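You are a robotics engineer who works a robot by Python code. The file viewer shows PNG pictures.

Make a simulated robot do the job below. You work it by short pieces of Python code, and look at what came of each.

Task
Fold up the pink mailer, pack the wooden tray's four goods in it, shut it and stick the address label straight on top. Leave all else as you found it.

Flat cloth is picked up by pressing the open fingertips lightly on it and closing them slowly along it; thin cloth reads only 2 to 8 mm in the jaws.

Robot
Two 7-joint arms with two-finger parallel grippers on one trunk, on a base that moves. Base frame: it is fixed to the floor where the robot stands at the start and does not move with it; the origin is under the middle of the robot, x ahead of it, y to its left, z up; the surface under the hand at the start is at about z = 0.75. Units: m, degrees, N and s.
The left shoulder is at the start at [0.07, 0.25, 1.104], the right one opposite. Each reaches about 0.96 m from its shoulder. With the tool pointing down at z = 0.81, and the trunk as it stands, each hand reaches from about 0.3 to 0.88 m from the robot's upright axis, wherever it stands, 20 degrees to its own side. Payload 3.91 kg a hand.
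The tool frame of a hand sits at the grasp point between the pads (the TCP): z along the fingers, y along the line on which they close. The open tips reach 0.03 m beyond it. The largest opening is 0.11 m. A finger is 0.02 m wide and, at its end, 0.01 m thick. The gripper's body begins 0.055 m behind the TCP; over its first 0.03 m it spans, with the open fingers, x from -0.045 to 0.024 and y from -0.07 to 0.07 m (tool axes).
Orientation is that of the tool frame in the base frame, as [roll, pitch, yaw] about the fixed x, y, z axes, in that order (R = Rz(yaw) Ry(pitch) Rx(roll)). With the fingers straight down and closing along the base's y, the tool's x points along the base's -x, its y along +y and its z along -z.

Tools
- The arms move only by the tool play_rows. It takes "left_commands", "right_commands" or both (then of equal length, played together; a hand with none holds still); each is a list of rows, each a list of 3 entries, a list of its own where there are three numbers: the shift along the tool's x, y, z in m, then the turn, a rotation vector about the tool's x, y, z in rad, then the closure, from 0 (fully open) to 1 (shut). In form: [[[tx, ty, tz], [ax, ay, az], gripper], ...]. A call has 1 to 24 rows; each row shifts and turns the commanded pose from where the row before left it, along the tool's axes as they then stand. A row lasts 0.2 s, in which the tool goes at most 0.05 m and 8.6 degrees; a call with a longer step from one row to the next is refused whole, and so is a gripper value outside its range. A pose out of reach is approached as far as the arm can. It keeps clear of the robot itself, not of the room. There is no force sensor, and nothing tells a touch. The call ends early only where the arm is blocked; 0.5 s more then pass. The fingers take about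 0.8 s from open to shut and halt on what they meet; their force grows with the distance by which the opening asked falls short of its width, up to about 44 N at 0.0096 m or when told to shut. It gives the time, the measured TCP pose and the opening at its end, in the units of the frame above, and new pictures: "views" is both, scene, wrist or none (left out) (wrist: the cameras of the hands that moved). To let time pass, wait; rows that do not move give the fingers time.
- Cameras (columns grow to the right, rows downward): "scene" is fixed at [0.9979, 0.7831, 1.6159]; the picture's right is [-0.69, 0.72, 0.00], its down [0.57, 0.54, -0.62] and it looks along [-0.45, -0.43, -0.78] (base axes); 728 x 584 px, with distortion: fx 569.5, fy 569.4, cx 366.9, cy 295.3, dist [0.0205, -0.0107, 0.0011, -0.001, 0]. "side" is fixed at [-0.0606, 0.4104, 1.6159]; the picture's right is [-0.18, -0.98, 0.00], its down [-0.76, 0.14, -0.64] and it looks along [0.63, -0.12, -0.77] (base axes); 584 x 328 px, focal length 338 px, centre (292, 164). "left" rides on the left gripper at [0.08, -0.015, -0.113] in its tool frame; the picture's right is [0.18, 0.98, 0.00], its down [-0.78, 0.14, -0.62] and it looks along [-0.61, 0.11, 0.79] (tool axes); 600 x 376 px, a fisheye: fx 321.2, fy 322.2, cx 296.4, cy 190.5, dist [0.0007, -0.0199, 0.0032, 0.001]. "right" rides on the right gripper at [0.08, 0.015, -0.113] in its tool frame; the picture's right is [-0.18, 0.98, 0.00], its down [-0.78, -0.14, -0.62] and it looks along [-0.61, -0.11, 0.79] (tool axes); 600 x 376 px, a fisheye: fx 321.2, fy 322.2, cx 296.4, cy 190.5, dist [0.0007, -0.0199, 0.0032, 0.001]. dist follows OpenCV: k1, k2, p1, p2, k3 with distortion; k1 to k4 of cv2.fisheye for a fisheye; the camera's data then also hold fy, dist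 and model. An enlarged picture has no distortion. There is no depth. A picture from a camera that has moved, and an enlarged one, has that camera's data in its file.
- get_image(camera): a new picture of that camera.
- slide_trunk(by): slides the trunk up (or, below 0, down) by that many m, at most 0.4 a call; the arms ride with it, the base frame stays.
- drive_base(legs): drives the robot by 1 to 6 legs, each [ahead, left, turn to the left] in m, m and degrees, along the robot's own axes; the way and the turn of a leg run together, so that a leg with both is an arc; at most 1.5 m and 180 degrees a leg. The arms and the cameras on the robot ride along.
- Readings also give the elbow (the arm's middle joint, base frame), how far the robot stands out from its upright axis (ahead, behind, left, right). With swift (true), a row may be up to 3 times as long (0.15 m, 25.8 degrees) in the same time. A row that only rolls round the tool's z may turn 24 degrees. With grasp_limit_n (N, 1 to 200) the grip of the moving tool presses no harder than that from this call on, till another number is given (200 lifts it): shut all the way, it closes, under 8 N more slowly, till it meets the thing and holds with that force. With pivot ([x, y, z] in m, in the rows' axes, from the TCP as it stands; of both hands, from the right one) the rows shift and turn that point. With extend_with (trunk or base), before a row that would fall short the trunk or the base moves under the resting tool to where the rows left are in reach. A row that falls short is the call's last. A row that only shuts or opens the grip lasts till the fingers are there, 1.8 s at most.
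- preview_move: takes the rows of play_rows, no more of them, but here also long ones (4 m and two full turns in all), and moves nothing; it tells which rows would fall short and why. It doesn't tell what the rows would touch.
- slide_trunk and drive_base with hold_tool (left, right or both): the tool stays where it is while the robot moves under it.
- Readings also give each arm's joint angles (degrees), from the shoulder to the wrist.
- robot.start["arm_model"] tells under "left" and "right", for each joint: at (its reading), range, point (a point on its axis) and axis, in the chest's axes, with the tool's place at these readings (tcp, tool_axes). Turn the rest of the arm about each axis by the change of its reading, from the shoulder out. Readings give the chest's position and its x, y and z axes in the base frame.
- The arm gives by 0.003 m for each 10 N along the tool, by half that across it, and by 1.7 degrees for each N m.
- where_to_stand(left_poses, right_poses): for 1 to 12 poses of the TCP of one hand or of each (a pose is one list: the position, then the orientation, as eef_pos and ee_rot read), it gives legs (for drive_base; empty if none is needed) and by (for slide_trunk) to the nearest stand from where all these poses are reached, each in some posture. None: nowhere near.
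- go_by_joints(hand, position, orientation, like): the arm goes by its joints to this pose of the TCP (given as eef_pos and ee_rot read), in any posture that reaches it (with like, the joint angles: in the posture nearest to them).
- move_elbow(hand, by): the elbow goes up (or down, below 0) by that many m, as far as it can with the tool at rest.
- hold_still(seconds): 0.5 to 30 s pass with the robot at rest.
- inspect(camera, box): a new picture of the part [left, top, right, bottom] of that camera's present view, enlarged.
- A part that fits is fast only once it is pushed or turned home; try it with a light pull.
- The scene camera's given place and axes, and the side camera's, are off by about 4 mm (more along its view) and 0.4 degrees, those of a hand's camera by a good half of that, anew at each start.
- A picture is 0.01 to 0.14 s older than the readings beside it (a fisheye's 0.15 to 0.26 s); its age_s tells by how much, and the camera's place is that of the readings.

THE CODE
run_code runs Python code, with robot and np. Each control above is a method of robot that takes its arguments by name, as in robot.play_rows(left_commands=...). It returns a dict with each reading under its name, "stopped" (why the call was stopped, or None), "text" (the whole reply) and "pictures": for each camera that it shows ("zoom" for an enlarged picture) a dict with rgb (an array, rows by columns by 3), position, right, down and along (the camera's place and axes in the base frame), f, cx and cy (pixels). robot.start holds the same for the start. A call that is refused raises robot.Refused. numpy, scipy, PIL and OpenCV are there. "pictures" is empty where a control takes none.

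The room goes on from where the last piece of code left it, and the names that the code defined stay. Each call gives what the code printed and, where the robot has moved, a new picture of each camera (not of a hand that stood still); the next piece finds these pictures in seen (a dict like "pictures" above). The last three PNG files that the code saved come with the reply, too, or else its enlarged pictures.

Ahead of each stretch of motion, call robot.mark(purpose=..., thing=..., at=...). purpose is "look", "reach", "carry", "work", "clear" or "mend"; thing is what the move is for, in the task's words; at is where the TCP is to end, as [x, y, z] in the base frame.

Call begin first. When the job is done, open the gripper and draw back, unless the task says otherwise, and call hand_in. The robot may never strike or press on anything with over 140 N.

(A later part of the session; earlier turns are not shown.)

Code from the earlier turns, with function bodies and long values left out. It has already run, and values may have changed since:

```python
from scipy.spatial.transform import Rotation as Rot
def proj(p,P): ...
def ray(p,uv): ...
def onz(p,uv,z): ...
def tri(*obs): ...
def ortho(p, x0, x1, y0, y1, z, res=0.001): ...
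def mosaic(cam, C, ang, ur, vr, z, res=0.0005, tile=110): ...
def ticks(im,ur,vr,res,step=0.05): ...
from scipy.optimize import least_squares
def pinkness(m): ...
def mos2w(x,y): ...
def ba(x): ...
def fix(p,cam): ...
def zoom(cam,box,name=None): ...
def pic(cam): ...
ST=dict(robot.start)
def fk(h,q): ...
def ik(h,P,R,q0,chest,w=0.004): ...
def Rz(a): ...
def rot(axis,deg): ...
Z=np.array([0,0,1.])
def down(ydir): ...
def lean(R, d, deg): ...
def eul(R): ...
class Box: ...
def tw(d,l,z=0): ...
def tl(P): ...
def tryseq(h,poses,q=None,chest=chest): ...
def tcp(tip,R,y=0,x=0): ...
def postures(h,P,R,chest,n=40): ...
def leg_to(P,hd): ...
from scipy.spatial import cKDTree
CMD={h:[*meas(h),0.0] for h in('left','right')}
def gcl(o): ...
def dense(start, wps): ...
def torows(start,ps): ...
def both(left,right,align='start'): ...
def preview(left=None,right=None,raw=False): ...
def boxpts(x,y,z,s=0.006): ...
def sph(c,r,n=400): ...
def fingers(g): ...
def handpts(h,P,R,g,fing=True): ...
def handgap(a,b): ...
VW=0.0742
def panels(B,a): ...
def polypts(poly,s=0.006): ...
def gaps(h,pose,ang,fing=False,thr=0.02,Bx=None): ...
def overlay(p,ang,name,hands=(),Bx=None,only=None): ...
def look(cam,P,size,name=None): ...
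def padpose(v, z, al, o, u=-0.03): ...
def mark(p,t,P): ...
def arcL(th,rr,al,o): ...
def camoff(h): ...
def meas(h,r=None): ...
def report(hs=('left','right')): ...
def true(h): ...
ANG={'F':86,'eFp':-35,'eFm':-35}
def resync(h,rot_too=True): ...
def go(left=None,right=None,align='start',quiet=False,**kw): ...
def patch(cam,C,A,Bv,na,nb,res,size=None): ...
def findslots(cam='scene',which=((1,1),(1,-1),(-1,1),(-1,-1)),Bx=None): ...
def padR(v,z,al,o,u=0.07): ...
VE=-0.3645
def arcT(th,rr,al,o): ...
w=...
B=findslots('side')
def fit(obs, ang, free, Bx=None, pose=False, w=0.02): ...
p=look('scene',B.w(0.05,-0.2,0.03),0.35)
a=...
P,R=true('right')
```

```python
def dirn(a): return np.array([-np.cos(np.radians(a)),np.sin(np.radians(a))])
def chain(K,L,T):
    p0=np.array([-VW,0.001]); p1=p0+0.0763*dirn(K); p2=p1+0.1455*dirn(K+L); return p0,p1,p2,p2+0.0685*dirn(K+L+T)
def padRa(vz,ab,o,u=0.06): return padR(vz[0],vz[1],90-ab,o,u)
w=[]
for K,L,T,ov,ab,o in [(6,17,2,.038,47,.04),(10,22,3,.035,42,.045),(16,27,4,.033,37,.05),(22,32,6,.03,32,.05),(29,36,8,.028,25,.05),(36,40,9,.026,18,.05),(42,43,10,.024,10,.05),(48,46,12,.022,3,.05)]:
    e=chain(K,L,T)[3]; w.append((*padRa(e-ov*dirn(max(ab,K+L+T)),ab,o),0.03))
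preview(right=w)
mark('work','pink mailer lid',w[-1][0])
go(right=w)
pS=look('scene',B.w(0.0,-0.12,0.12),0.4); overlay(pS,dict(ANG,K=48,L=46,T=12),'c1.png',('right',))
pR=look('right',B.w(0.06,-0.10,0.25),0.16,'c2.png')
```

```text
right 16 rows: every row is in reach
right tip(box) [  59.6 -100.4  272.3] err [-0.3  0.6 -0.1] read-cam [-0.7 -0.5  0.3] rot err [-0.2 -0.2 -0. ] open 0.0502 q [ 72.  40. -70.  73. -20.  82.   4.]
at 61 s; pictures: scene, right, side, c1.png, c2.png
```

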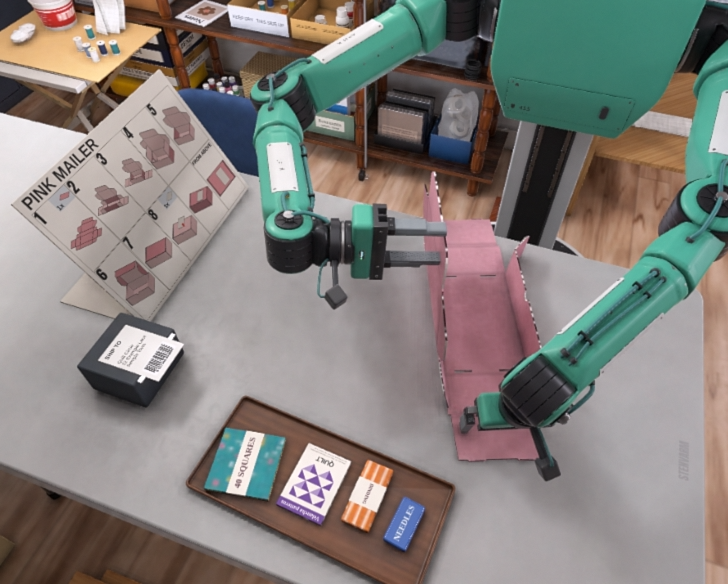

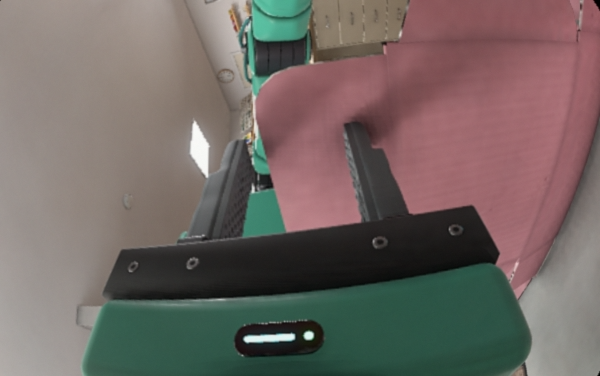

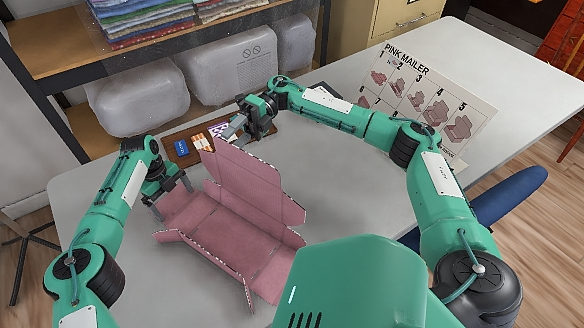

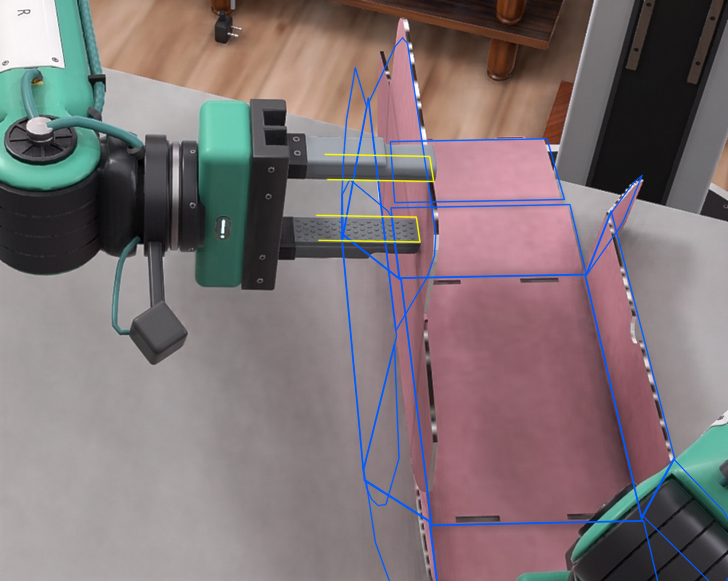

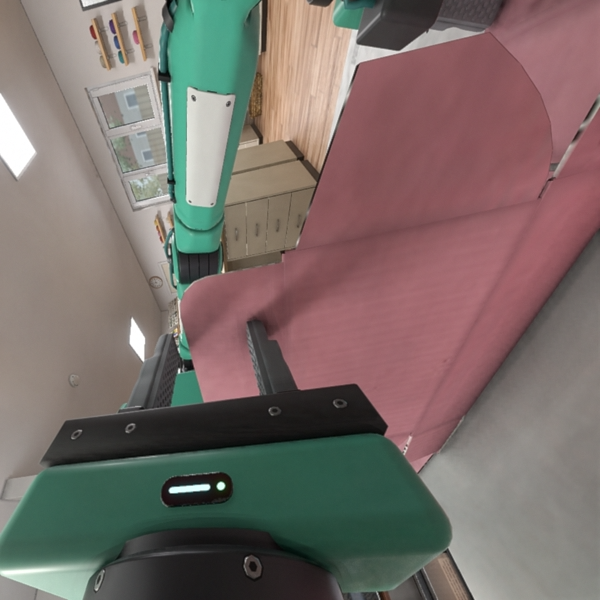

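```python
pD=look('side',B.w(0.0,-0.08,0.12),0.3); overlay(pD,dict(ANG,K=75,L=15,T=0),'c2.png',('right',))
overlay(pS,dict(ANG,K=75,L=15,T=0),'c1.png',('right',))
overlay(pR,dict(ANG,K=75,L=15,T=0),'c3.png',('right',),only=['K','L','T','Dp'])
```

```text
at 61 s; pictures: c2.png, c1.png, c3.png
```

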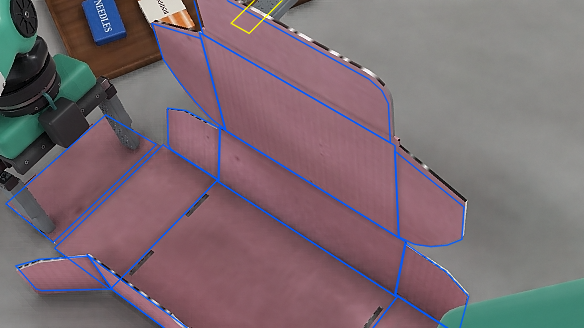

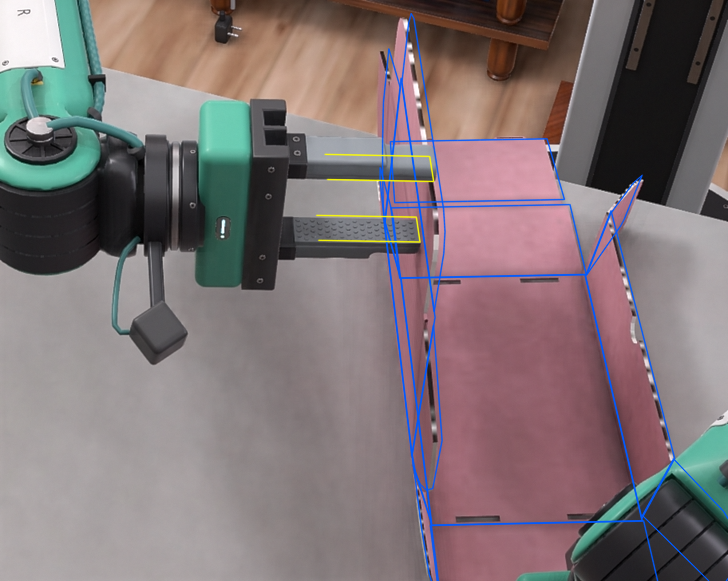

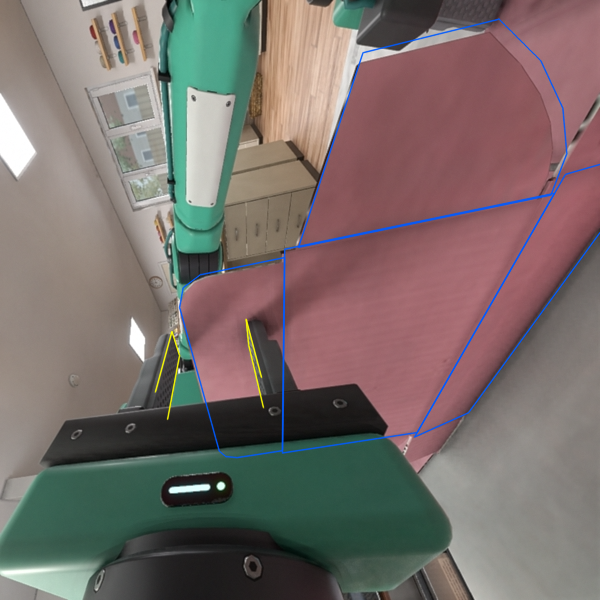

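```python
def touch(Pf,n,R,o=0.0):
    cs=np.array([[x,s*(o/2+0.007),0.027] for x in(-.007,.007) for s in(1,-1)])@R.T
    d=cs@n; wgt=np.exp((d-d.max())/0.002); c=(cs*wgt[:,None]).sum(0)/wgt.sum(); c=c+n*(d.max()-c@n)
    return np.asarray(Pf)-c-0.003*n
def armgap(h,ang,only=None):
    P,R=true(h); W=P-0.19*R[:,2]; E=np.array(ST[h+'_elbow']); t=cKDTree(np.linspace(W,E,60))
    return {n:round(float(t.query(polypts(p))[0].min()-0.05)*1000) for n,p in panels(B,ang).items() if n in(only or('L','T','Dp','Dm'))}
print(B.l(np.array(ST['left_elbow'])))
for K,L in [(90,13),(105,13),(115,13),(125,13),(135,13),(146,13),(163,-15)]: print(K,armgap('left',dict(ANG,K=K,L=L)),gaps('left',(*true('left'),0),dict(ANG,K=K,L=L),True,0.04))
```

```text
[0.0355 0.2826 0.288 ]
90 {'L': 108, 'T': 106, 'Dp': 66, 'Dm': 271} {'eKp': 28, 'Op': 14, 'Ip': 3}
105 {'L': 77, 'T': 59, 'Dp': 46, 'Dm': 241} {'eKp': 27, 'Op': 14, 'Ip': 3, 'Dp': 29}
115 {'L': 66, 'T': 34, 'Dp': 45, 'Dm': 227} {'eKp': 26, 'Op': 14, 'Ip': 3, 'Dp': 26}
125 {'L': 68, 'T': 29, 'Dp': 56, 'Dm': 220} {'eKp': 26, 'Op': 14, 'Ip': 3, 'Dp': 21}
135 {'L': 85, 'T': 52, 'Dp': 77, 'Dm': 221} {'eKp': 25, 'Op': 14, 'Ip': 3, 'Dp': 29}
146 {'L': 116, 'T': 97, 'Dp': 108, 'Dm': 233} {'eKp': 25, 'Op': 14, 'Ip': 3}
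163 {'L': 111, 'T': 81, 'Dp': 108, 'Dm': 231} {'eKp': 25, 'Op': 14, 'Ip': 3}
at 61 s; pictures: none, as the robot has not moved
```

```python
def n2(a): return np.sin(np.radians(a))*B.V+np.cos(np.radians(a))*Z
def pushK(K,r,ab,u=0.04,L=None,s=0):
    R=lean(down(-B.V),-B.V,90-ab)
    if L is None: vz=np.array([-VW,0.001])+r*dirn(K); n=n2(K)
    else: vz=chain(K,L,0)[1]+s*dirn(K+L); n=n2(K+L)
    return (touch(B.w(u,*vz)-0.001*n,n,R),R,1.0)
w=[(*padRa((-0.098,0.247),-8,0.05),0.03),(*padRa((-0.096,0.215),-8,0.04,0.055),0.02),(*pushK(78,0,0,0.05,13,0.11),0.025),(*pushK(80,0,18,0.045,13,0.05),0.03),(*pushK(82,0.062,36),0.03)]
w+=[(*pushK(K,0.058,44),0.02) for K in(95,110,125,140,152)]+[(*pushK(163,0.058,44),0.007),(*pushK(163,0.058,44),0.01,8,5)]+[(*pushK(K,0.058,42),0.022) for K in(145,125,105,85)]+[(*pushK(62,0.058,32),0.022)]
d=dense(CMD['right'],w); print(len(d),min(handgap(CMD['left'],x) for x in d)); preview(right=w)
mark('work','pink mailer back wall',pushK(163,0.058,44)[0])
go(right=w)
pS=look('scene',B.w(0.0,-0.05,0.1),0.42); overlay(pS,dict(ANG,K=80,L=0,T=0),'c1.png',('right',))
pD=look('side',B.w(0.0,-0.05,0.1),0.32); overlay(pD,dict(ANG,K=80,L=0,T=0),'c2.png',('right',))
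```

```text
30 0.08633227006313553
right 30 rows: every row is in reach
right tip(box) [  39.2 -105.9   42.8] err [-0.6  0.3  0.1] read-cam [ 0.  -0.4 -0.8] rot err [-0.3 -0.3  0.2] open 0.0 q [ 68.  40. -83.  74. -45.  73.  -4.]
at 68 s; pictures: scene, right, side, c1.png, c2.png
```

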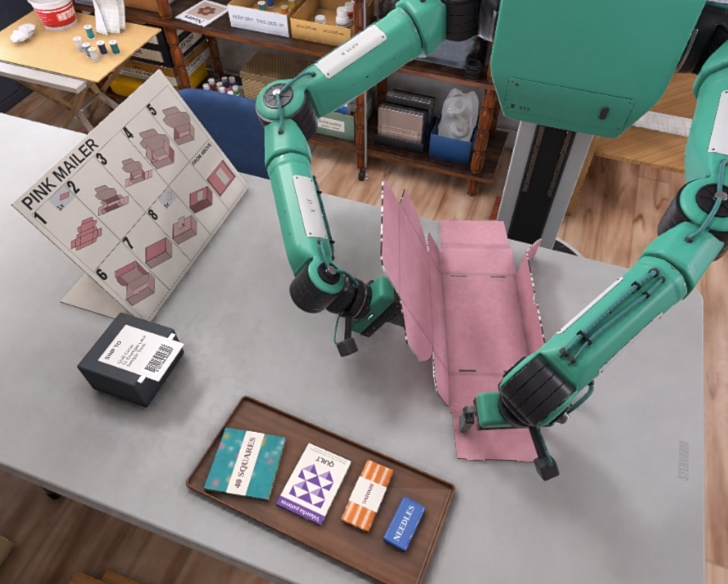

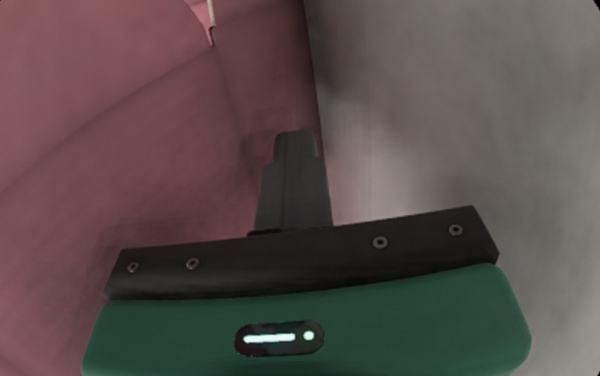

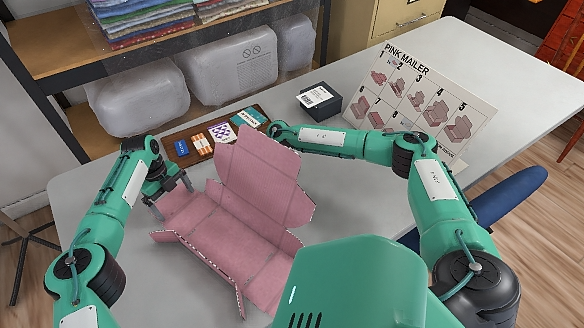

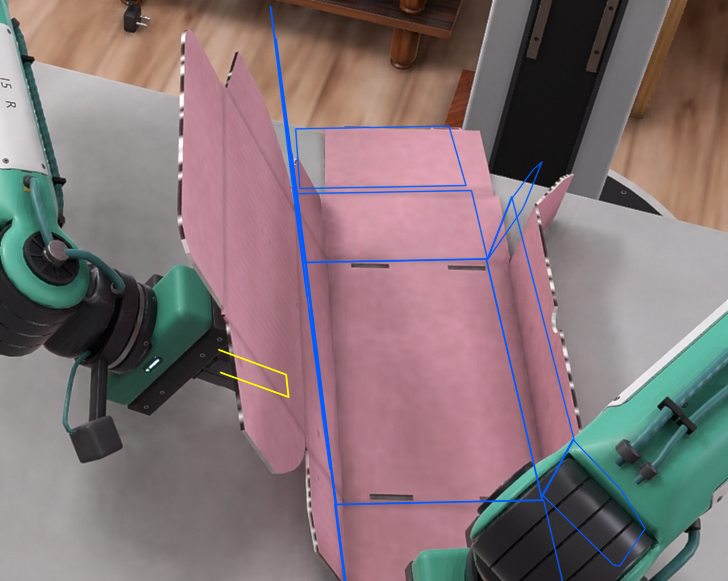

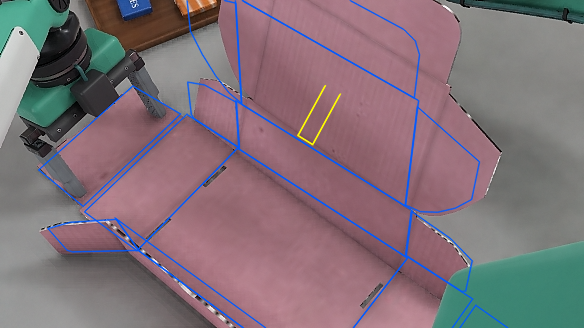

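```python
Bg=Box(B.w(0,0.011),B.ang-3.3,0.749)
Bn=findslots('side',Bx=Bg); Bn2=findslots('scene',Bx=Bg); B=Bn or Bn2
pS=look('scene',B.w(0.0,-0.05,0.1),0.42); pD=look('side',B.w(0.0,-0.05,0.1),0.36)
a=dict(ANG,K=65,L=-5,T=0)
overlay(pS,a,'c1.png',('right',)); overlay(pD,a,'c2.png',('right',)); report()
```

```text
side slots 4
shift [1.6 1.3 0. ] ang 41.65
scene slots 1
left tip(box) [215.8   1.    5.5] err [ 7.1 -2.2  9.9] read-cam [-0.7 -0.2  0.4] rot err [0.2 0.3 0.8] open 0.1095 q [  79.   -1.  -91.   30.   97.  -88. -126.]
right tip(box) [  43.8 -115.9   42.8] err [-0.6  0.3  0.1] read-cam [ 0.  -0.4 -0.8] rot err [-0.3 -0.3  0.2] open 0.0 q [ 68.  40. -83.  74. -45.  73.  -4.]
at 68 s; pictures: c1.png, c2.png
```

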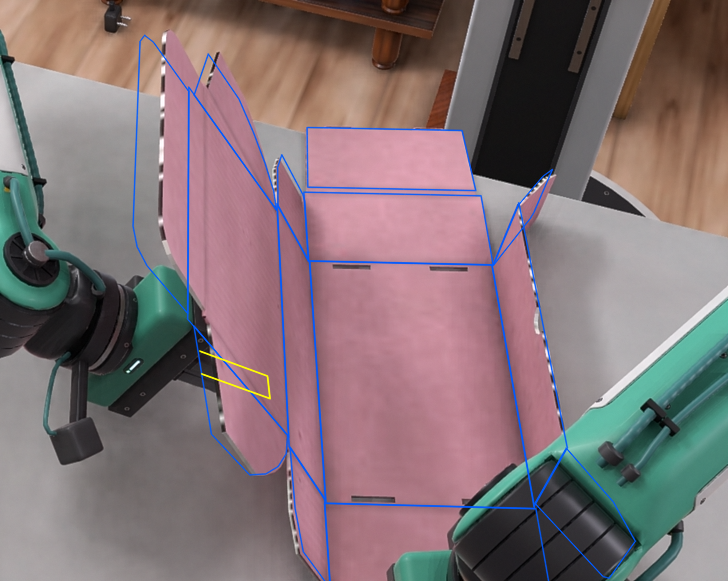

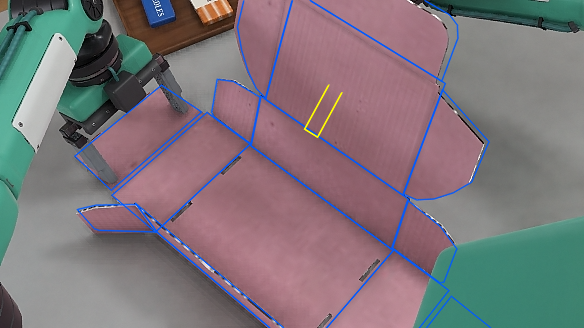

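```python
a,_=fit([(pS,'L',3,(203,84)),(pS,'L',2,(207,318)),(pS,'Dm',5,(217,53)),(pS,'T',(4,5),(163,60)),(pS,'T',(4,5),(162,220)),(pS,'L',0,(277,205)),(pS,'L',1,(288,440)),(pD,'L',3,(436,80)),(pD,'Dm',5,(484,141)),(pD,'L',0,(404,195))],dict(ANG,K=65),['K','L','T','Dm'])
print(gaps('right',(*true('right'),1),a,False,0.05),gaps('right',(*true('right'),1),a,True,0.05))
P,R=true('right'); C_=P+R@np.array([0.024,-0.07,-0.055])
look('right',C_,0.04,'c1.png'); look('scene',C_,0.16,'c2.png'); look('left',C_,0.3,'c3.png')
```

```text
{'K': np.float64(65.0), 'L': np.float64(-0.4), 'T': np.float64(1.3), 'Dm': np.float64(-2.2)} pose [] rms px 2.6
{'L': 5, 'T': 37, 'Dp': 34} {'K': 12, 'L': 5, 'T': 37, 'Dp': 34}
at 68 s; pictures: c1.png, c2.png, c3.png
```

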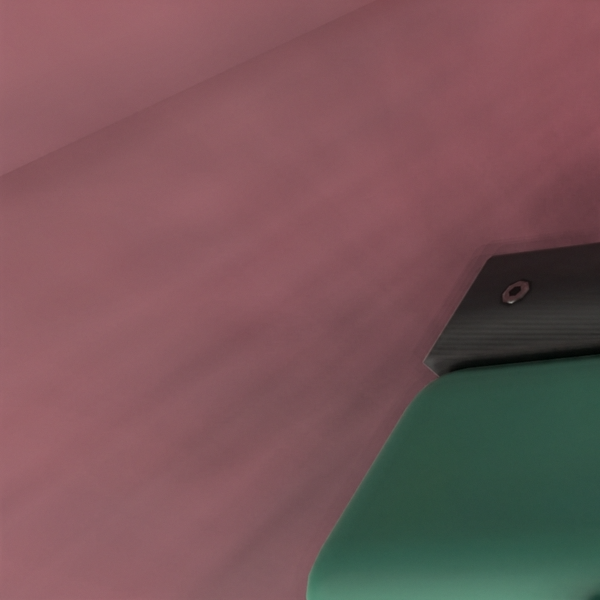

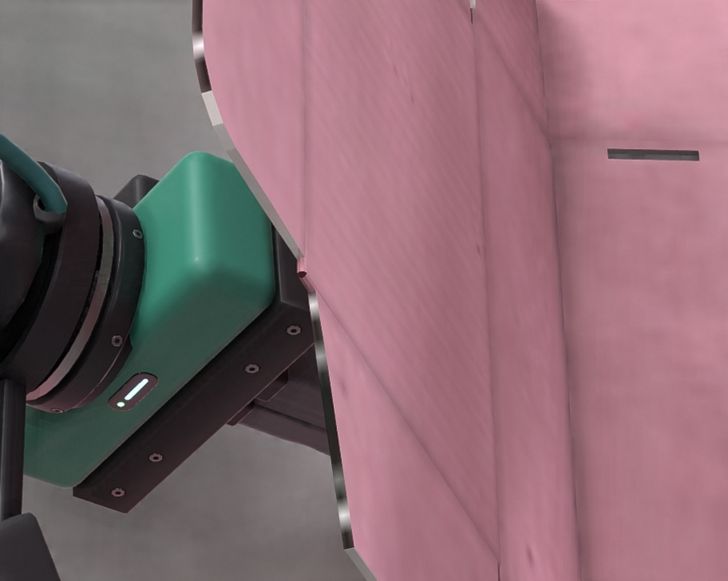

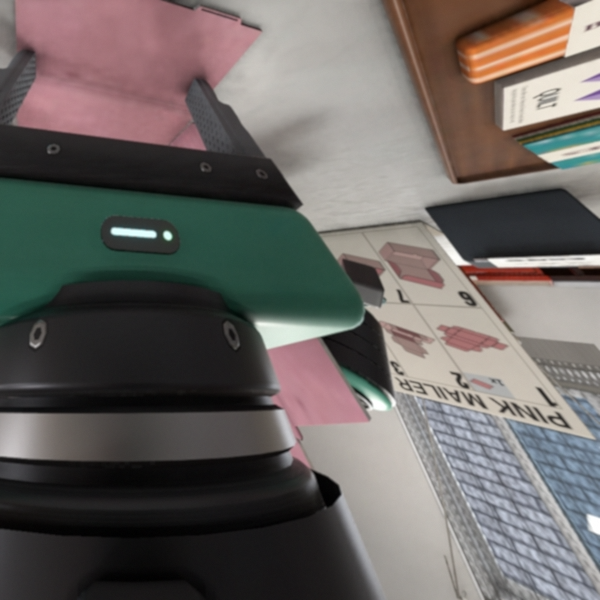

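```python
mark('clear','pink mailer back wall',CMD['right'][0]-0.025*B.V)
go(right=[(CMD['right'][0]-0.025*B.V,None,None,0.013)])
pS=look('scene',B.w(0.0,-0.05,0.1),0.42); overlay(pS,a,'c1.png',('right',))
```

```text
right tip(box) [  43.2 -140.6   42.5] err [-1.2  0.5 -0.2] read-cam [-0.5  1.   0.2] rot err [-0.3 -0.4  0.1] open 0.0 q [ 68.  41. -82.  71. -44.  76.  -6.]
at 69 s; pictures: scene, right, side, c1.png
```

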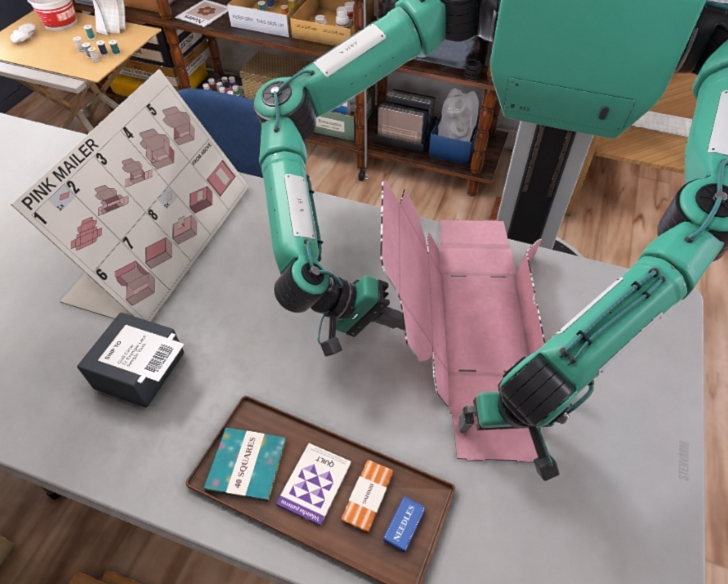

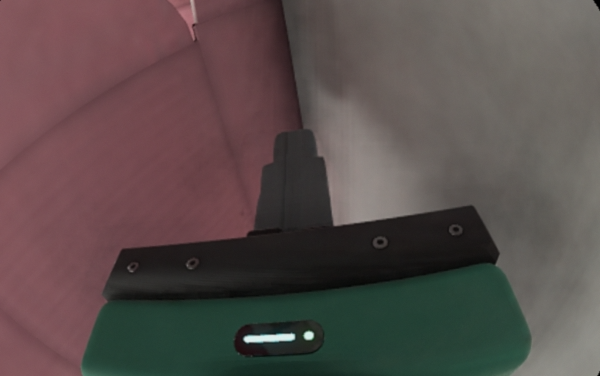

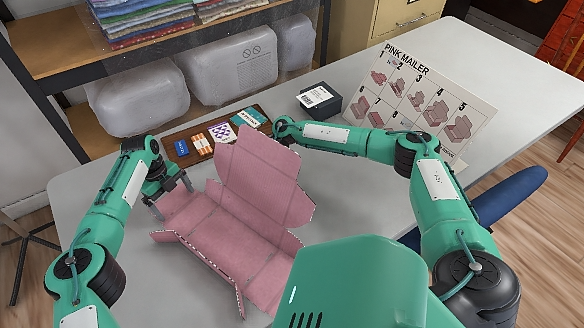

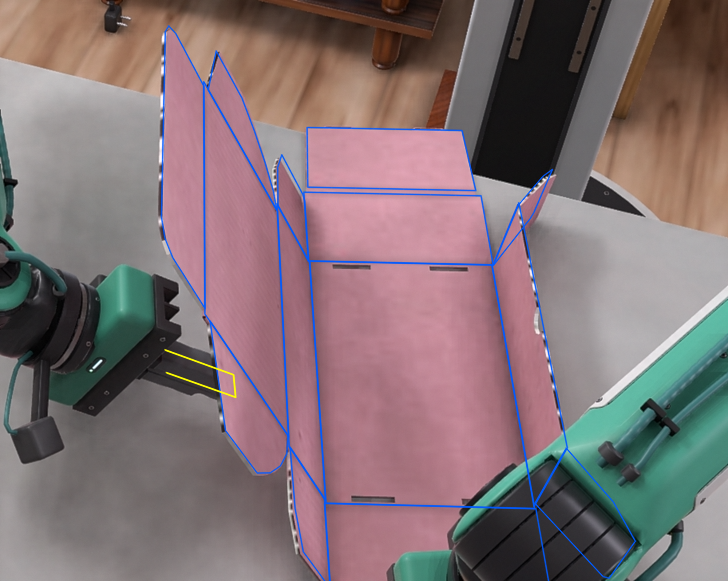

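```python
ANG.update(K=65,L=0,T=0)
Bt=Box(tw(0.20,0.36),113.7,0.749)
def pinchF(Bx,u=0.05,z=0.03,g=1.0,dv=0,ln=15):
    R=lean(down(-Bx.V),Bx.U,ln); return (tcp(Bx.w(u,VW+dv,z),R),R,g)
def Rside(s,tau,fw=0,Bx=None):
    Bx=Bx or B; out=s*Bx.U; return lean(lean(down(out),Bx.V,fw),out,90-tau)
# left: straight up first, then over to the front wall
Pl=CMD['left'][0]
wl=[(Pl+0.02*Z,None,None,0.012),(Pl+0.06*Z-0.015*B.U,None,gcl(0.09),0.04),(B.w(0.15,0.035,0.145),pinchF(B)[1],gcl(0.06)),(*pinchF(B,0.06,0.105,gcl(0.04),0.003),0.04),(*pinchF(B,0.05,0.03,gcl(0.04),0.002),0.025)]
Rp=Rside(-1,38,0,Bt); park=(tcp(tw(0.32,0.03,0.749+0.07),Rp),Rp,1.0)
wr=[(*park,0.03)]
D,n=both(wl,wr); print(n,[gaps('left',p,ANG,True,0.012) for p in D['left']])
def boxat(t): return Box(B.c+(Bt.c-B.c)*t,B.ang+(Bt.ang-B.ang)*t,0.749)
print([gaps('right',park,ANG,True,0.05,boxat(t)) for t in np.linspace(0,1,9)])
print([np.round(max(tl(p)[0] for k,v in panels(boxat(t),ANG).items() for p in v),3) for t in np.linspace(0,1,9)])
preview(left=wl+[pinchF(boxat(t)) for t in np.linspace(0,1,6)],right=wr)
```

```text
13 [{'Op': 7, 'Ip': 2}, {}, {}, {}, {}, {}, {}, {}, {}, {}, {}, {}, {}]
[{}, {}, {}, {}, {}, {}, {}, {}, {}]
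[np.float64(0.509), np.float64(0.499), np.float64(0.483), np.float64(0.46), np.float64(0.441), np.float64(0.428), np.float64(0.422), np.float64(0.412), np.float64(0.398)]
left 24 rows: every row is in reach
right 6 rows: every row is in reach
at 69 s; pictures: scene, side
```

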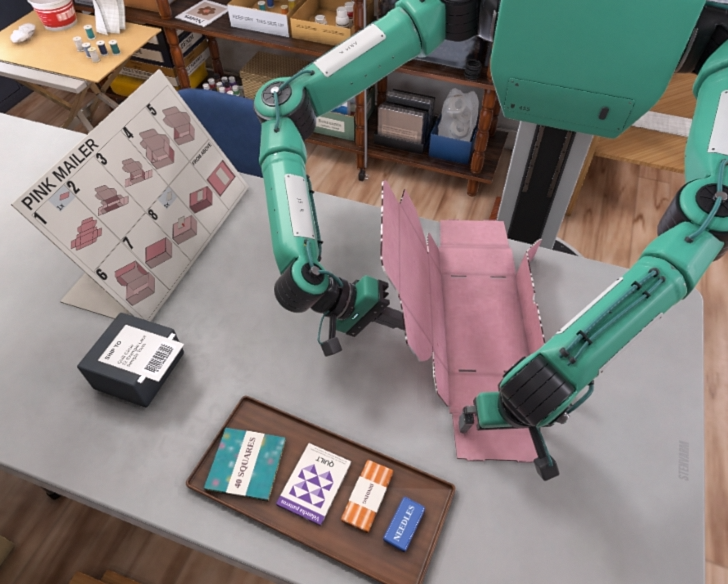

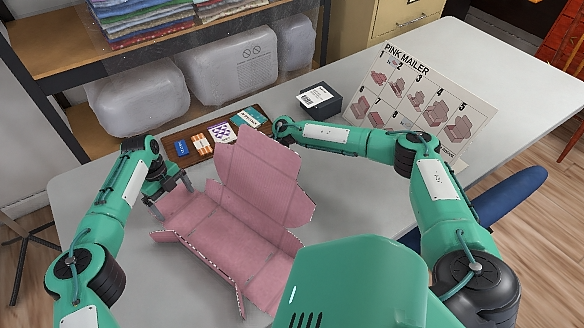

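```python
mark('reach','pink mailer front wall',pinchF(B)[0])
go(left=wl[:-1],right=wr)
Bn=findslots('scene'); Bn2=findslots('side')
pS=look('scene',B.w(0.0,0.0,0.06),0.36); overlay(pS,ANG,'c1.png',('left',))
```

```text
left tip(box) [ 64.1  76.6 102.8] err [ 4.1 -0.7 -2.2] read-cam [-0.2 -0.9  0.3] rot err [ 0.1 -0.  -0.1] open 0.0405 q [ 86.  25. -90.  89. 101. -90. -98.]
right tip(box) [   3.7 -286.5   68.9] err [-1.4  0.  -1.1] read-cam [ 0.1 -0.5  0.4] rot err [-0.  -0.4 -0.1] open 0.0 q [ 69.  60. -82.  80. -45.  67.   3.]
scene slots 2
shift [ 1.7 -2.4  0. ] ang 41.47
side slots 4
shift [-0.3 -1.8  0. ] ang 41.75
at 72 s; pictures: scene, right, left, side, c1.png
```

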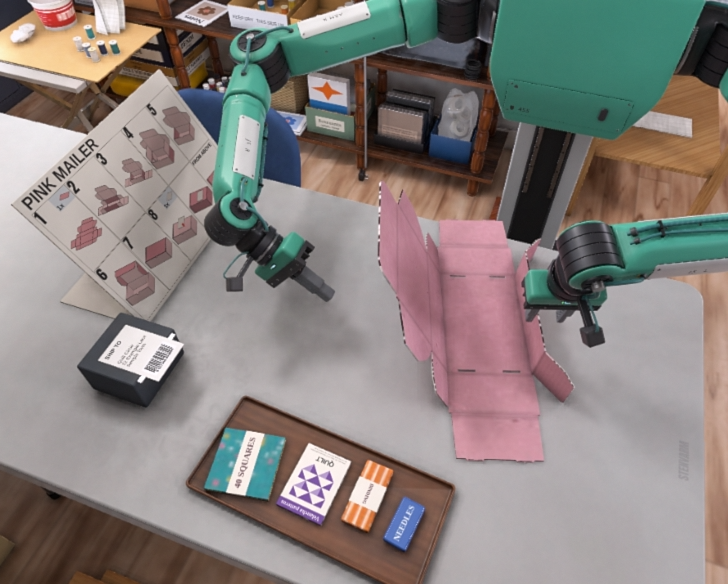

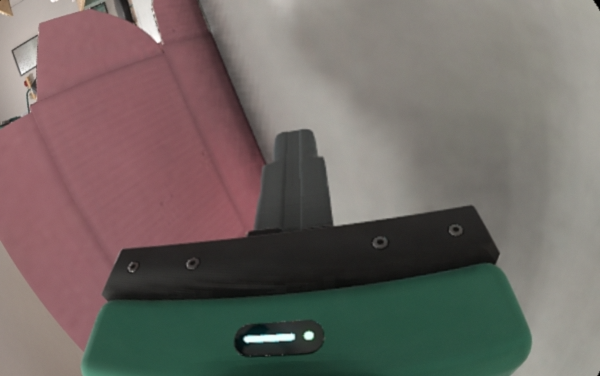

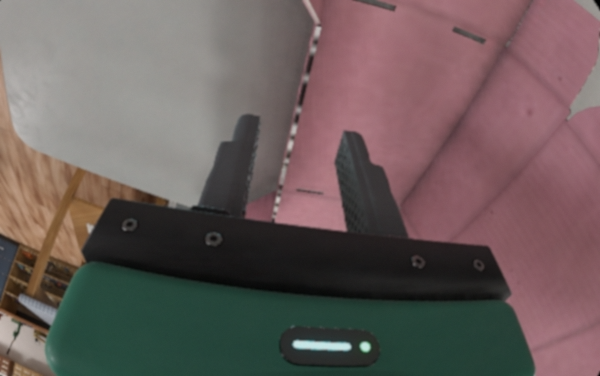

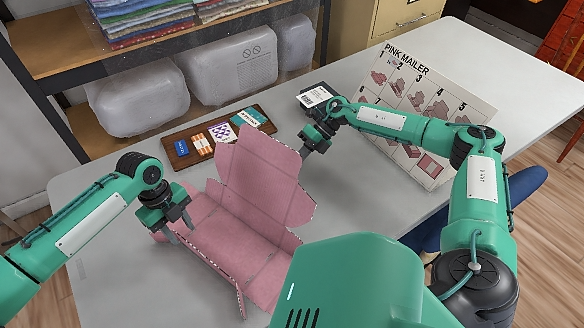

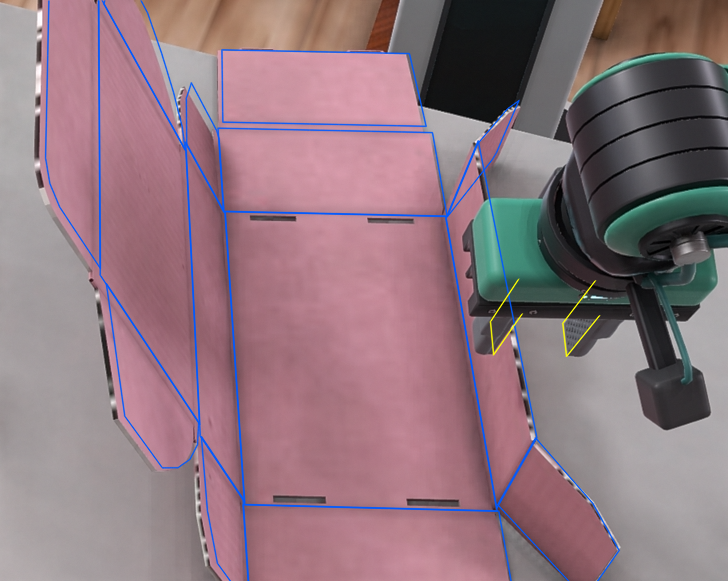

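```python
B=Box((Bn.c+Bn2.c)/2,41.65,0.749); resync('left',False)
mark('reach','pink mailer front wall',pinchF(B)[0])
go(left=[(*pinchF(B,0.05,0.03,gcl(0.04),0.001),0.025),(*pinchF(B,0.05,0.03,1.0,0.001),0.02)],grasp_limit_n=30)
mark('carry','pink mailer',pinchF(Bt)[0])
ts=[0.03,0.1,0.2,0.31,0.42,0.53,0.64,0.75,0.85,0.93,0.98,1.0]
B0=B
def boxat(t): return Box(B0.c+(Bt.c-B0.c)*t,B0.ang+(Bt.ang-B0.ang)*t,0.749)
go(left=[pinchF(boxat(t),0.05,0.03,1.0,0.001) for t in ts])
Bn=findslots('side',Bx=Bt); Bn2=findslots('scene',Bx=Bt)
B=Bn or Bn2 or Bt; ANG['F']=90
pS=look('scene',B.w(0.0,0.0,0.06),0.5); overlay(pS,ANG,'c1.png',('left',))
pD=look('side',B.w(0.0,0.0,0.06),0.36); overlay(pD,ANG,'c2.png',('left',))
```

```text
left tip(box) [48.  75.7 31. ] err [-1.9  0.5  1. ] read-cam [-0.7 -0.8  0.3] rot err [ 0.1 -0.2 -0.1] open 0.0025 q [ 79.  24. -92.  89.  95. -85. -98.]
left tip(box) [-69.7 136.9  32.9] err [-2.5 -0.2  2.9] read-cam [-0.8 -0.3  0.2] rot err [0.3 0.1 0.2] open 0.0027 q [ 75.  40. -92. 126.  75. -72.  -4.]
side slots 1
scene slots 1
at 78 s; pictures: scene, left, side, c1.png, c2.png
```

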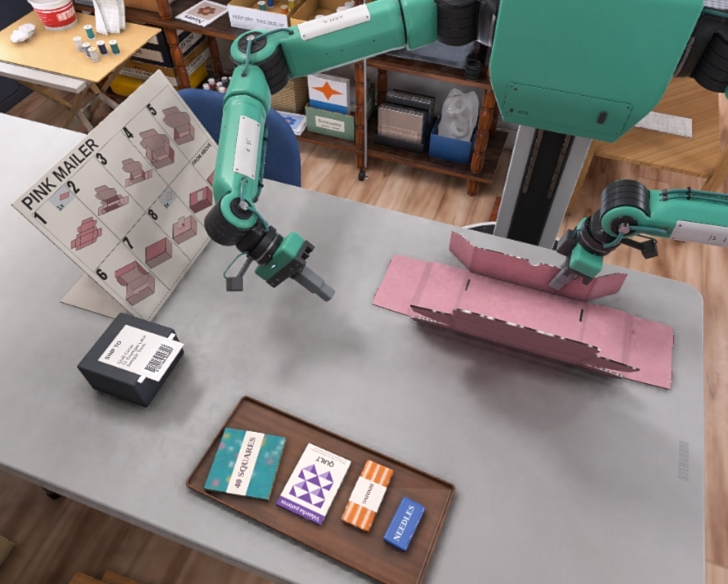

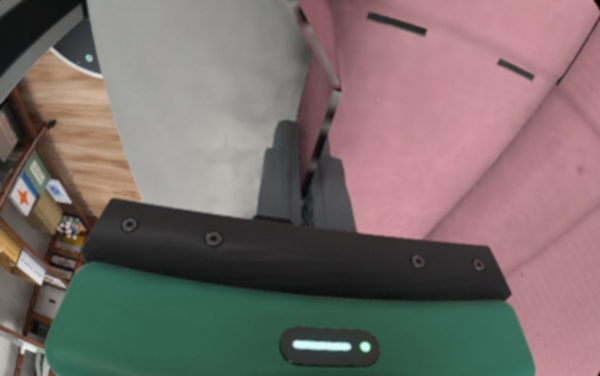

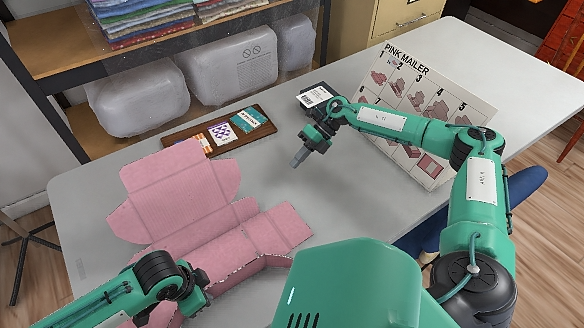

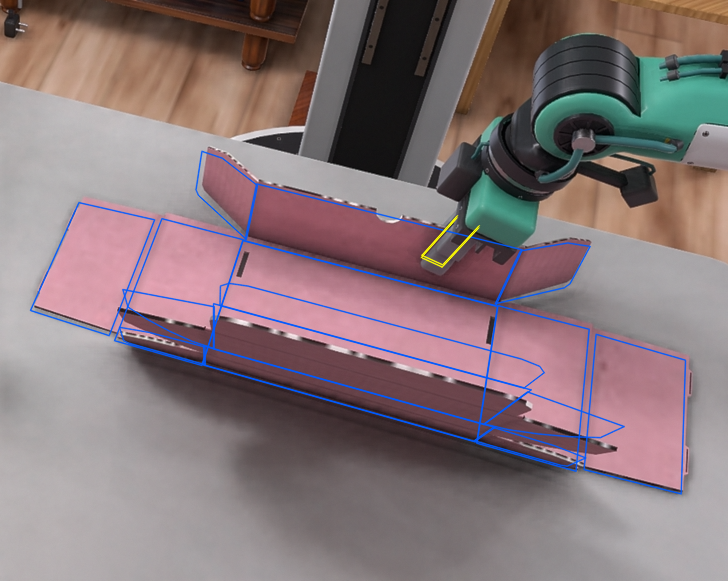

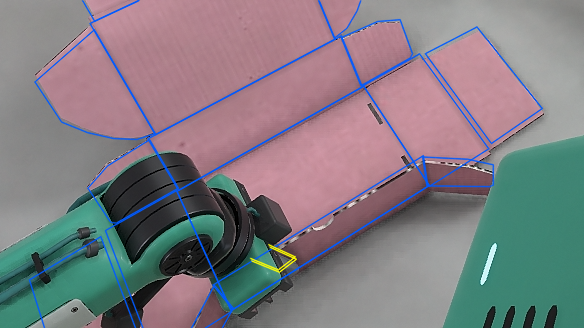

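```python
obs=[(pS,'Im',2,(81,201)),(pS,'Im',1,(32,306)),(pS,'Ip',2,(689,355)),(pS,'Ip',1,(683,490)),(pD,'Im',1,(478,29)),(pD,'Im',2,(544,114)),
(pD,'Dp',5,(35,79)),(pD,'L',1,(151,137)),(pD,'L',0,(341,37)),(pS,'Dp',5,(616,450)),(pS,'Dm',5,(118,310)),(pS,'eFp',3,(591,240)),(pS,'eFm',3,(208,148)),(pS,'F',3,(258,181)),(pS,'F',2,(522,249))]
ANG,B=fit(obs,ANG,['K','L','eFp','eFm','F'],pose=True)
overlay(pS,ANG,'c1.png'); overlay(pD,ANG,'c2.png'); report()
pL=look('left',B.w(0.11,0.0,0.0),0.14); overlay(pL,ANG,'c3.png')
```

```text
{'K': np.float64(63.5), 'L': np.float64(-7.3), 'eFp': np.float64(-37.6), 'eFm': np.float64(-38.1), 'F': np.float64(92.0)} pose [ 0.9965  4.4762 -0.1504] rms px 1.7
left tip(box) [47.9 73.3 32.9] err [-1.   2.3  2.9] read-cam [-0.5  0.6  0.2] rot err [0.3 0.1 0.2] open 0.0027 q [ 75.  40. -92. 126.  75. -72.  -4.]
right tip(box) [-330.3 -126.3   68.6] err [-0.7  1.7 -1.4] read-cam [-0.4 -0.3  0.4] rot err [-0.  -0.5 -0. ] open 0.0 q [ 70.  60. -82.  80. -45.  68.   3.]
at 78 s; pictures: c1.png, c2.png, c3.png
```

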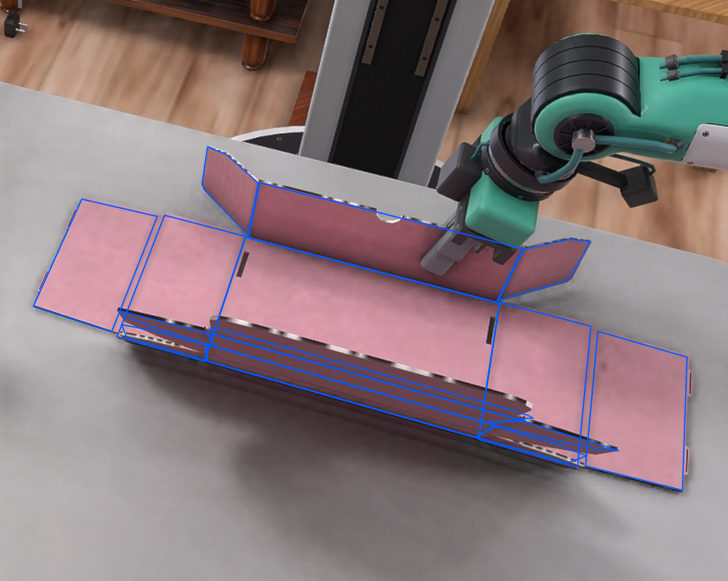

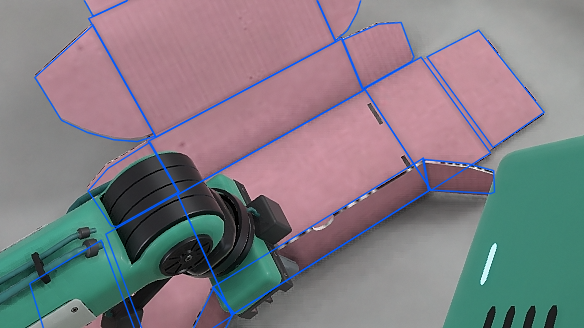

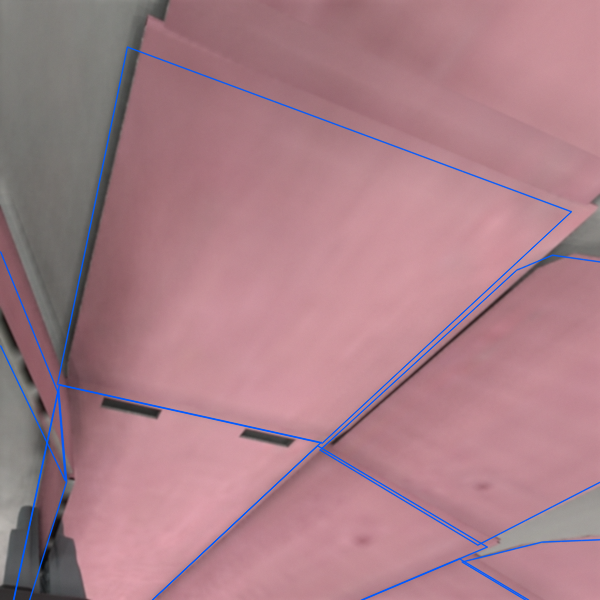

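```python
class Box6(Box):
    def __init__(s,B0,x):
        R=Rz(B0.ang)@Rot.from_euler('xyz',x[3:],degrees=True).as_matrix(); s.c=B0.w(*(np.array(x[:3])/1000)); s.U,s.V,s.W=R.T; s.ang=B0.ang+x[5]
    def w(s,u,v,z=0): return s.c+u*s.U+v*s.V+z*s.W
def fit6(obs,ang,free,w=0.02):
    x0=np.array([ang.get(k,0.) for k in free]+[0]*6,float)
    def mk(x): a=dict(ang); a.update({k:x[i] for i,k in enumerate(free)}); return a,Box6(B,x[-6:])
    def f(x):
        a,b=mk(x); pn=panels(b,a); r=[]
        for p,n,i,uv in obs:
            X=pn[n][i] if n else b.w(*i); r+=list((proj(p,X)[0]-uv)*np.linalg.norm(X-p['position'])/p['f']*1000)
        return np.concatenate([r,w*(x-x0)])
    s=least_squares(f,x0); a,b=mk(s.x); print({k:round(a[k],1) for k in free},'pose',s.x[-6:].round(1),'rms mm',np.sqrt(np.mean(s.fun**2)).round(1)); return a,b
obs2=obs+[(pL,'Op',2,(149,16)),(pL,'Op',1,(598,207)),(pL,None,(.110,.0395,.002),(131,407)),(pL,None,(.110,-.0395,.002),(268,437)),(pS,None,(.110,.0395,.002),(491,330)),(pS,None,(-.110,.0395,.002),(243,264)),(pD,None,(-.110,-.0395,.002),(375,113))]
a,b=fit6(obs2,ANG,['K','L','eFp','eFm','F','Op','Om'])
overlay(pL,a,'c3.png',Bx=b)
look('right',B.w(-0.2,0.0,0.0),0.2,'c2.png')
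```

```text
{'K': np.float64(67.2), 'L': np.float64(-11.2), 'eFp': np.float64(-39.7), 'eFm': np.float64(-36.4), 'F': np.float64(91.5), 'Op': np.float64(1.2), 'Om': np.float64(0.0)} pose [ 1.8 -1.7  1.3  0.8 -0.4 -0.4] rms mm 2.0
at 78 s; pictures: c3.png, c2.png
```

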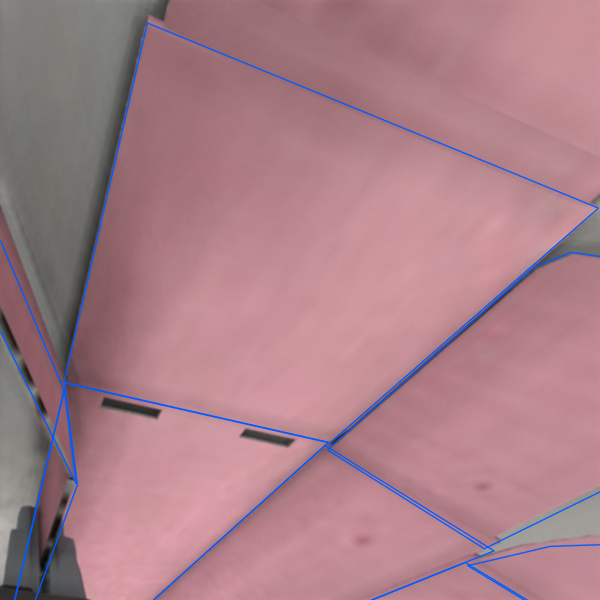

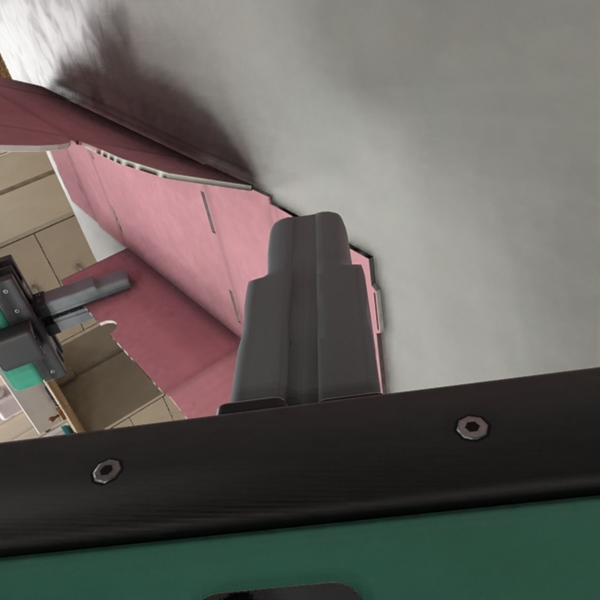

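```python
B=Box(b.c,b.ang,0.749); ANG.update(K=65,L=-9,F=90)
def earpose(s,wall,e,th,tau,yaw,h=0.03,r=0.05,fw=0):
    sv=1 if wall=='F' else -1; t=np.radians(th); ee=np.radians(e)
    a_=sv*np.cos(t)*B.V+np.sin(t)*Z; m=-sv*np.sin(t)*B.V+np.cos(t)*Z
    d=s*B.U*np.cos(ee)+m*np.sin(ee); n=-s*B.U*np.sin(ee)+m*np.cos(ee)
    R=rot(Z,s*yaw)@Rside(s,tau,fw)     # yaw>0 swings the body to the front
    return (touch(B.w(s*0.112,sv*VW,0.001)+h*a_+r*d-0.0015*n,n,R),R,1.0)
def tipat(s,w_,v,z,tau,yaw=0,g=1.0):
    R=rot(Z,s*yaw)@Rside(s,tau); return (tcp(B.w(s*w_,v,z),R),R,g)
s=-1
EK=[(-18,38,-8),(5,38,-8),(30,38,-4),(55,40,2),(80,42,10),(105,44,20),(130,45,30),(152,45,36)]
back=[tipat(s,0.215,-0.118,0.035,38,-8)]+[(*earpose(s,'K',e,65,t,y,0.027),0.025) for e,t,y in EK]
for (e,t,y),p in zip(EK,back[1:]): print('K',e,gaps('right',p,dict(ANG,eKm=e),True,0.012),round(handgap(CMD['left'],p),3),round(handpts('right',*p[:3])[:,2].min()-0.749,3))
EF=[(-55,55,15),(-30,55,15),(-5,56,12),(20,57,8),(45,58,4),(70,60,0),(95,60,-4),(120,60,-8),(145,60,-10),(167,60,-10)]
front=[(*earpose(s,'F',e,90,t,y,0.035),0.025) for e,t,y in EF]
for (e,t,y),p in zip(EF,front): print('F',e,gaps('right',p,dict(ANG,eKm=70,eFm=e),True,0.012),round(handgap(CMD['left'],p),3))
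preview(right=back+[tipat(s,0.19,-0.02,0.05,48,15),tipat(s,0.205,0.11,0.05,52,15)]+front)
```

```text
K -18 {'eKm': 0, 'Dm': 8} 0.245 0.004
K 5 {'eKm': 1} 0.24 0.01
K 30 {'eKm': 2} 0.226 0.019
K 55 {'eKm': 2} 0.207 0.027
K 80 {'eKm': 1} 0.182 0.031
K 105 {'eKm': 1} 0.153 0.032
K 130 {'eKm': 1} 0.129 0.029
K 152 {'eKm': 1} 0.114 0.024
F -55 {'eFm': 1} 0.147
F -30 {'eFm': 1} 0.161
F -5 {'eFm': 2} 0.171
F 20 {'eFm': 1} 0.172
F 45 {'eFm': 1} 0.163
F 70 {'eFm': 1} 0.145
F 95 {'eFm': 0} 0.125
F 120 {'eFm': 2} 0.105
F 145 {'eFm': 1} 0.086
F 167 {'eFm': 0} 0.073
right 34 rows: every row is in reach
at 78 s; pictures: scene, side
```

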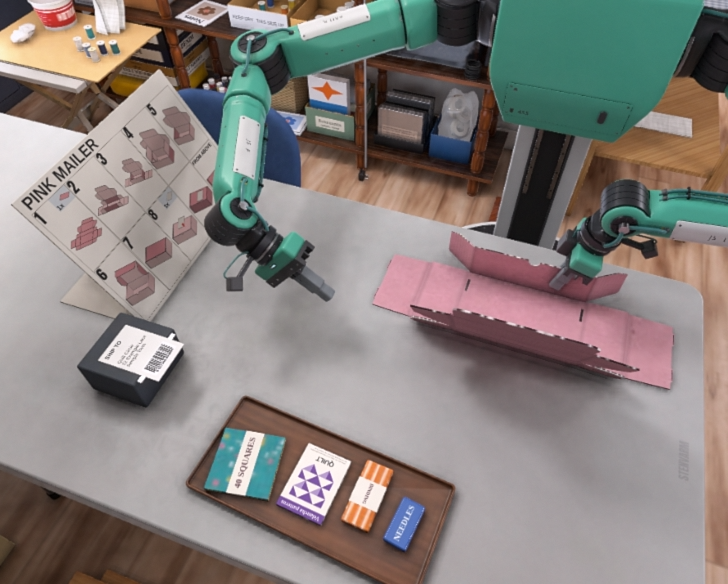

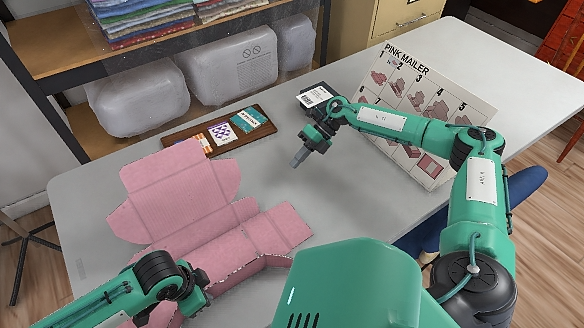

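```python
EK=[(-18,35,-6,.040,.057),(5,35,-6,.038,.055),(30,37,-2,.034,.052),(55,40,4,.03,.05),(80,42,12,.028,.05),(105,44,20,.028,.05),(130,45,30,.028,.05),(154,45,36,.03,.05)]
def backear(s,K=65):
    sw=[(*earpose(s,'K',e,K,t,y,h,r),0.025) for e,t,y,h,r in EK]
    return [tipat(s,0.22,-0.122,0.04,35,-6)]+sw+[(*sw[-1][:3],0.02,8,3)]+[(*earpose(s,'K',e,K,t,y,.03,.052),0.035) for e,t,y in[(120,46,30),(85,47,24),(52,48,18)]]
w=backear(-1)
for (e,*_),p in zip(EK[:3],w[1:]): print('K',e,gaps('right',p,dict(ANG,eKm=e),True,0.012),round(handpts('right',*p[:3])[:,2].min()-0.749,3))
assert min(handpts('right',*p[:3])[:,2].min() for p in dense(CMD['right'],w))>0.758
mark('work','pink mailer back ear',w[8][0])
go(right=w+[tipat(-1,0.195,-0.04,0.05,48,18)],left=[(CMD['left'][0]-0.004*Z,None,None,0.002)])
pS=look('scene',B.w(-0.05,0.0,0.06),0.36); pD=look('side',B.w(-0.05,-0.03,0.06),0.26)
a=dict(ANG,eKm=70); overlay(pS,a,'c1.png'); overlay(pD,a,'c2.png')
```

```text
K -18 {'eKm': 1} 0.014
K 5 {'eKm': 1} 0.02
K 30 {'eKm': 1} 0.026
left tip(box) [45.5 75.5 30.2] err [-1.   2.4  4.1] read-cam [-0.8  0.7  0.3] rot err [ 0.3 -0.   0.1] open 0.0027 q [ 74.  40. -92. 126.  74. -72.  -4.]
right tip(box) [-194.4  -39.4   50.2] err [0.6 0.5 0.3] read-cam [ 0.5 -0.  -0.1] rot err [-0.3 -0.2  0.1] open 0.0 q [  81.   62. -101.  116.  -85.   35.   63.]
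at 84 s; pictures: scene, right, side, c1.png, c2.png
```

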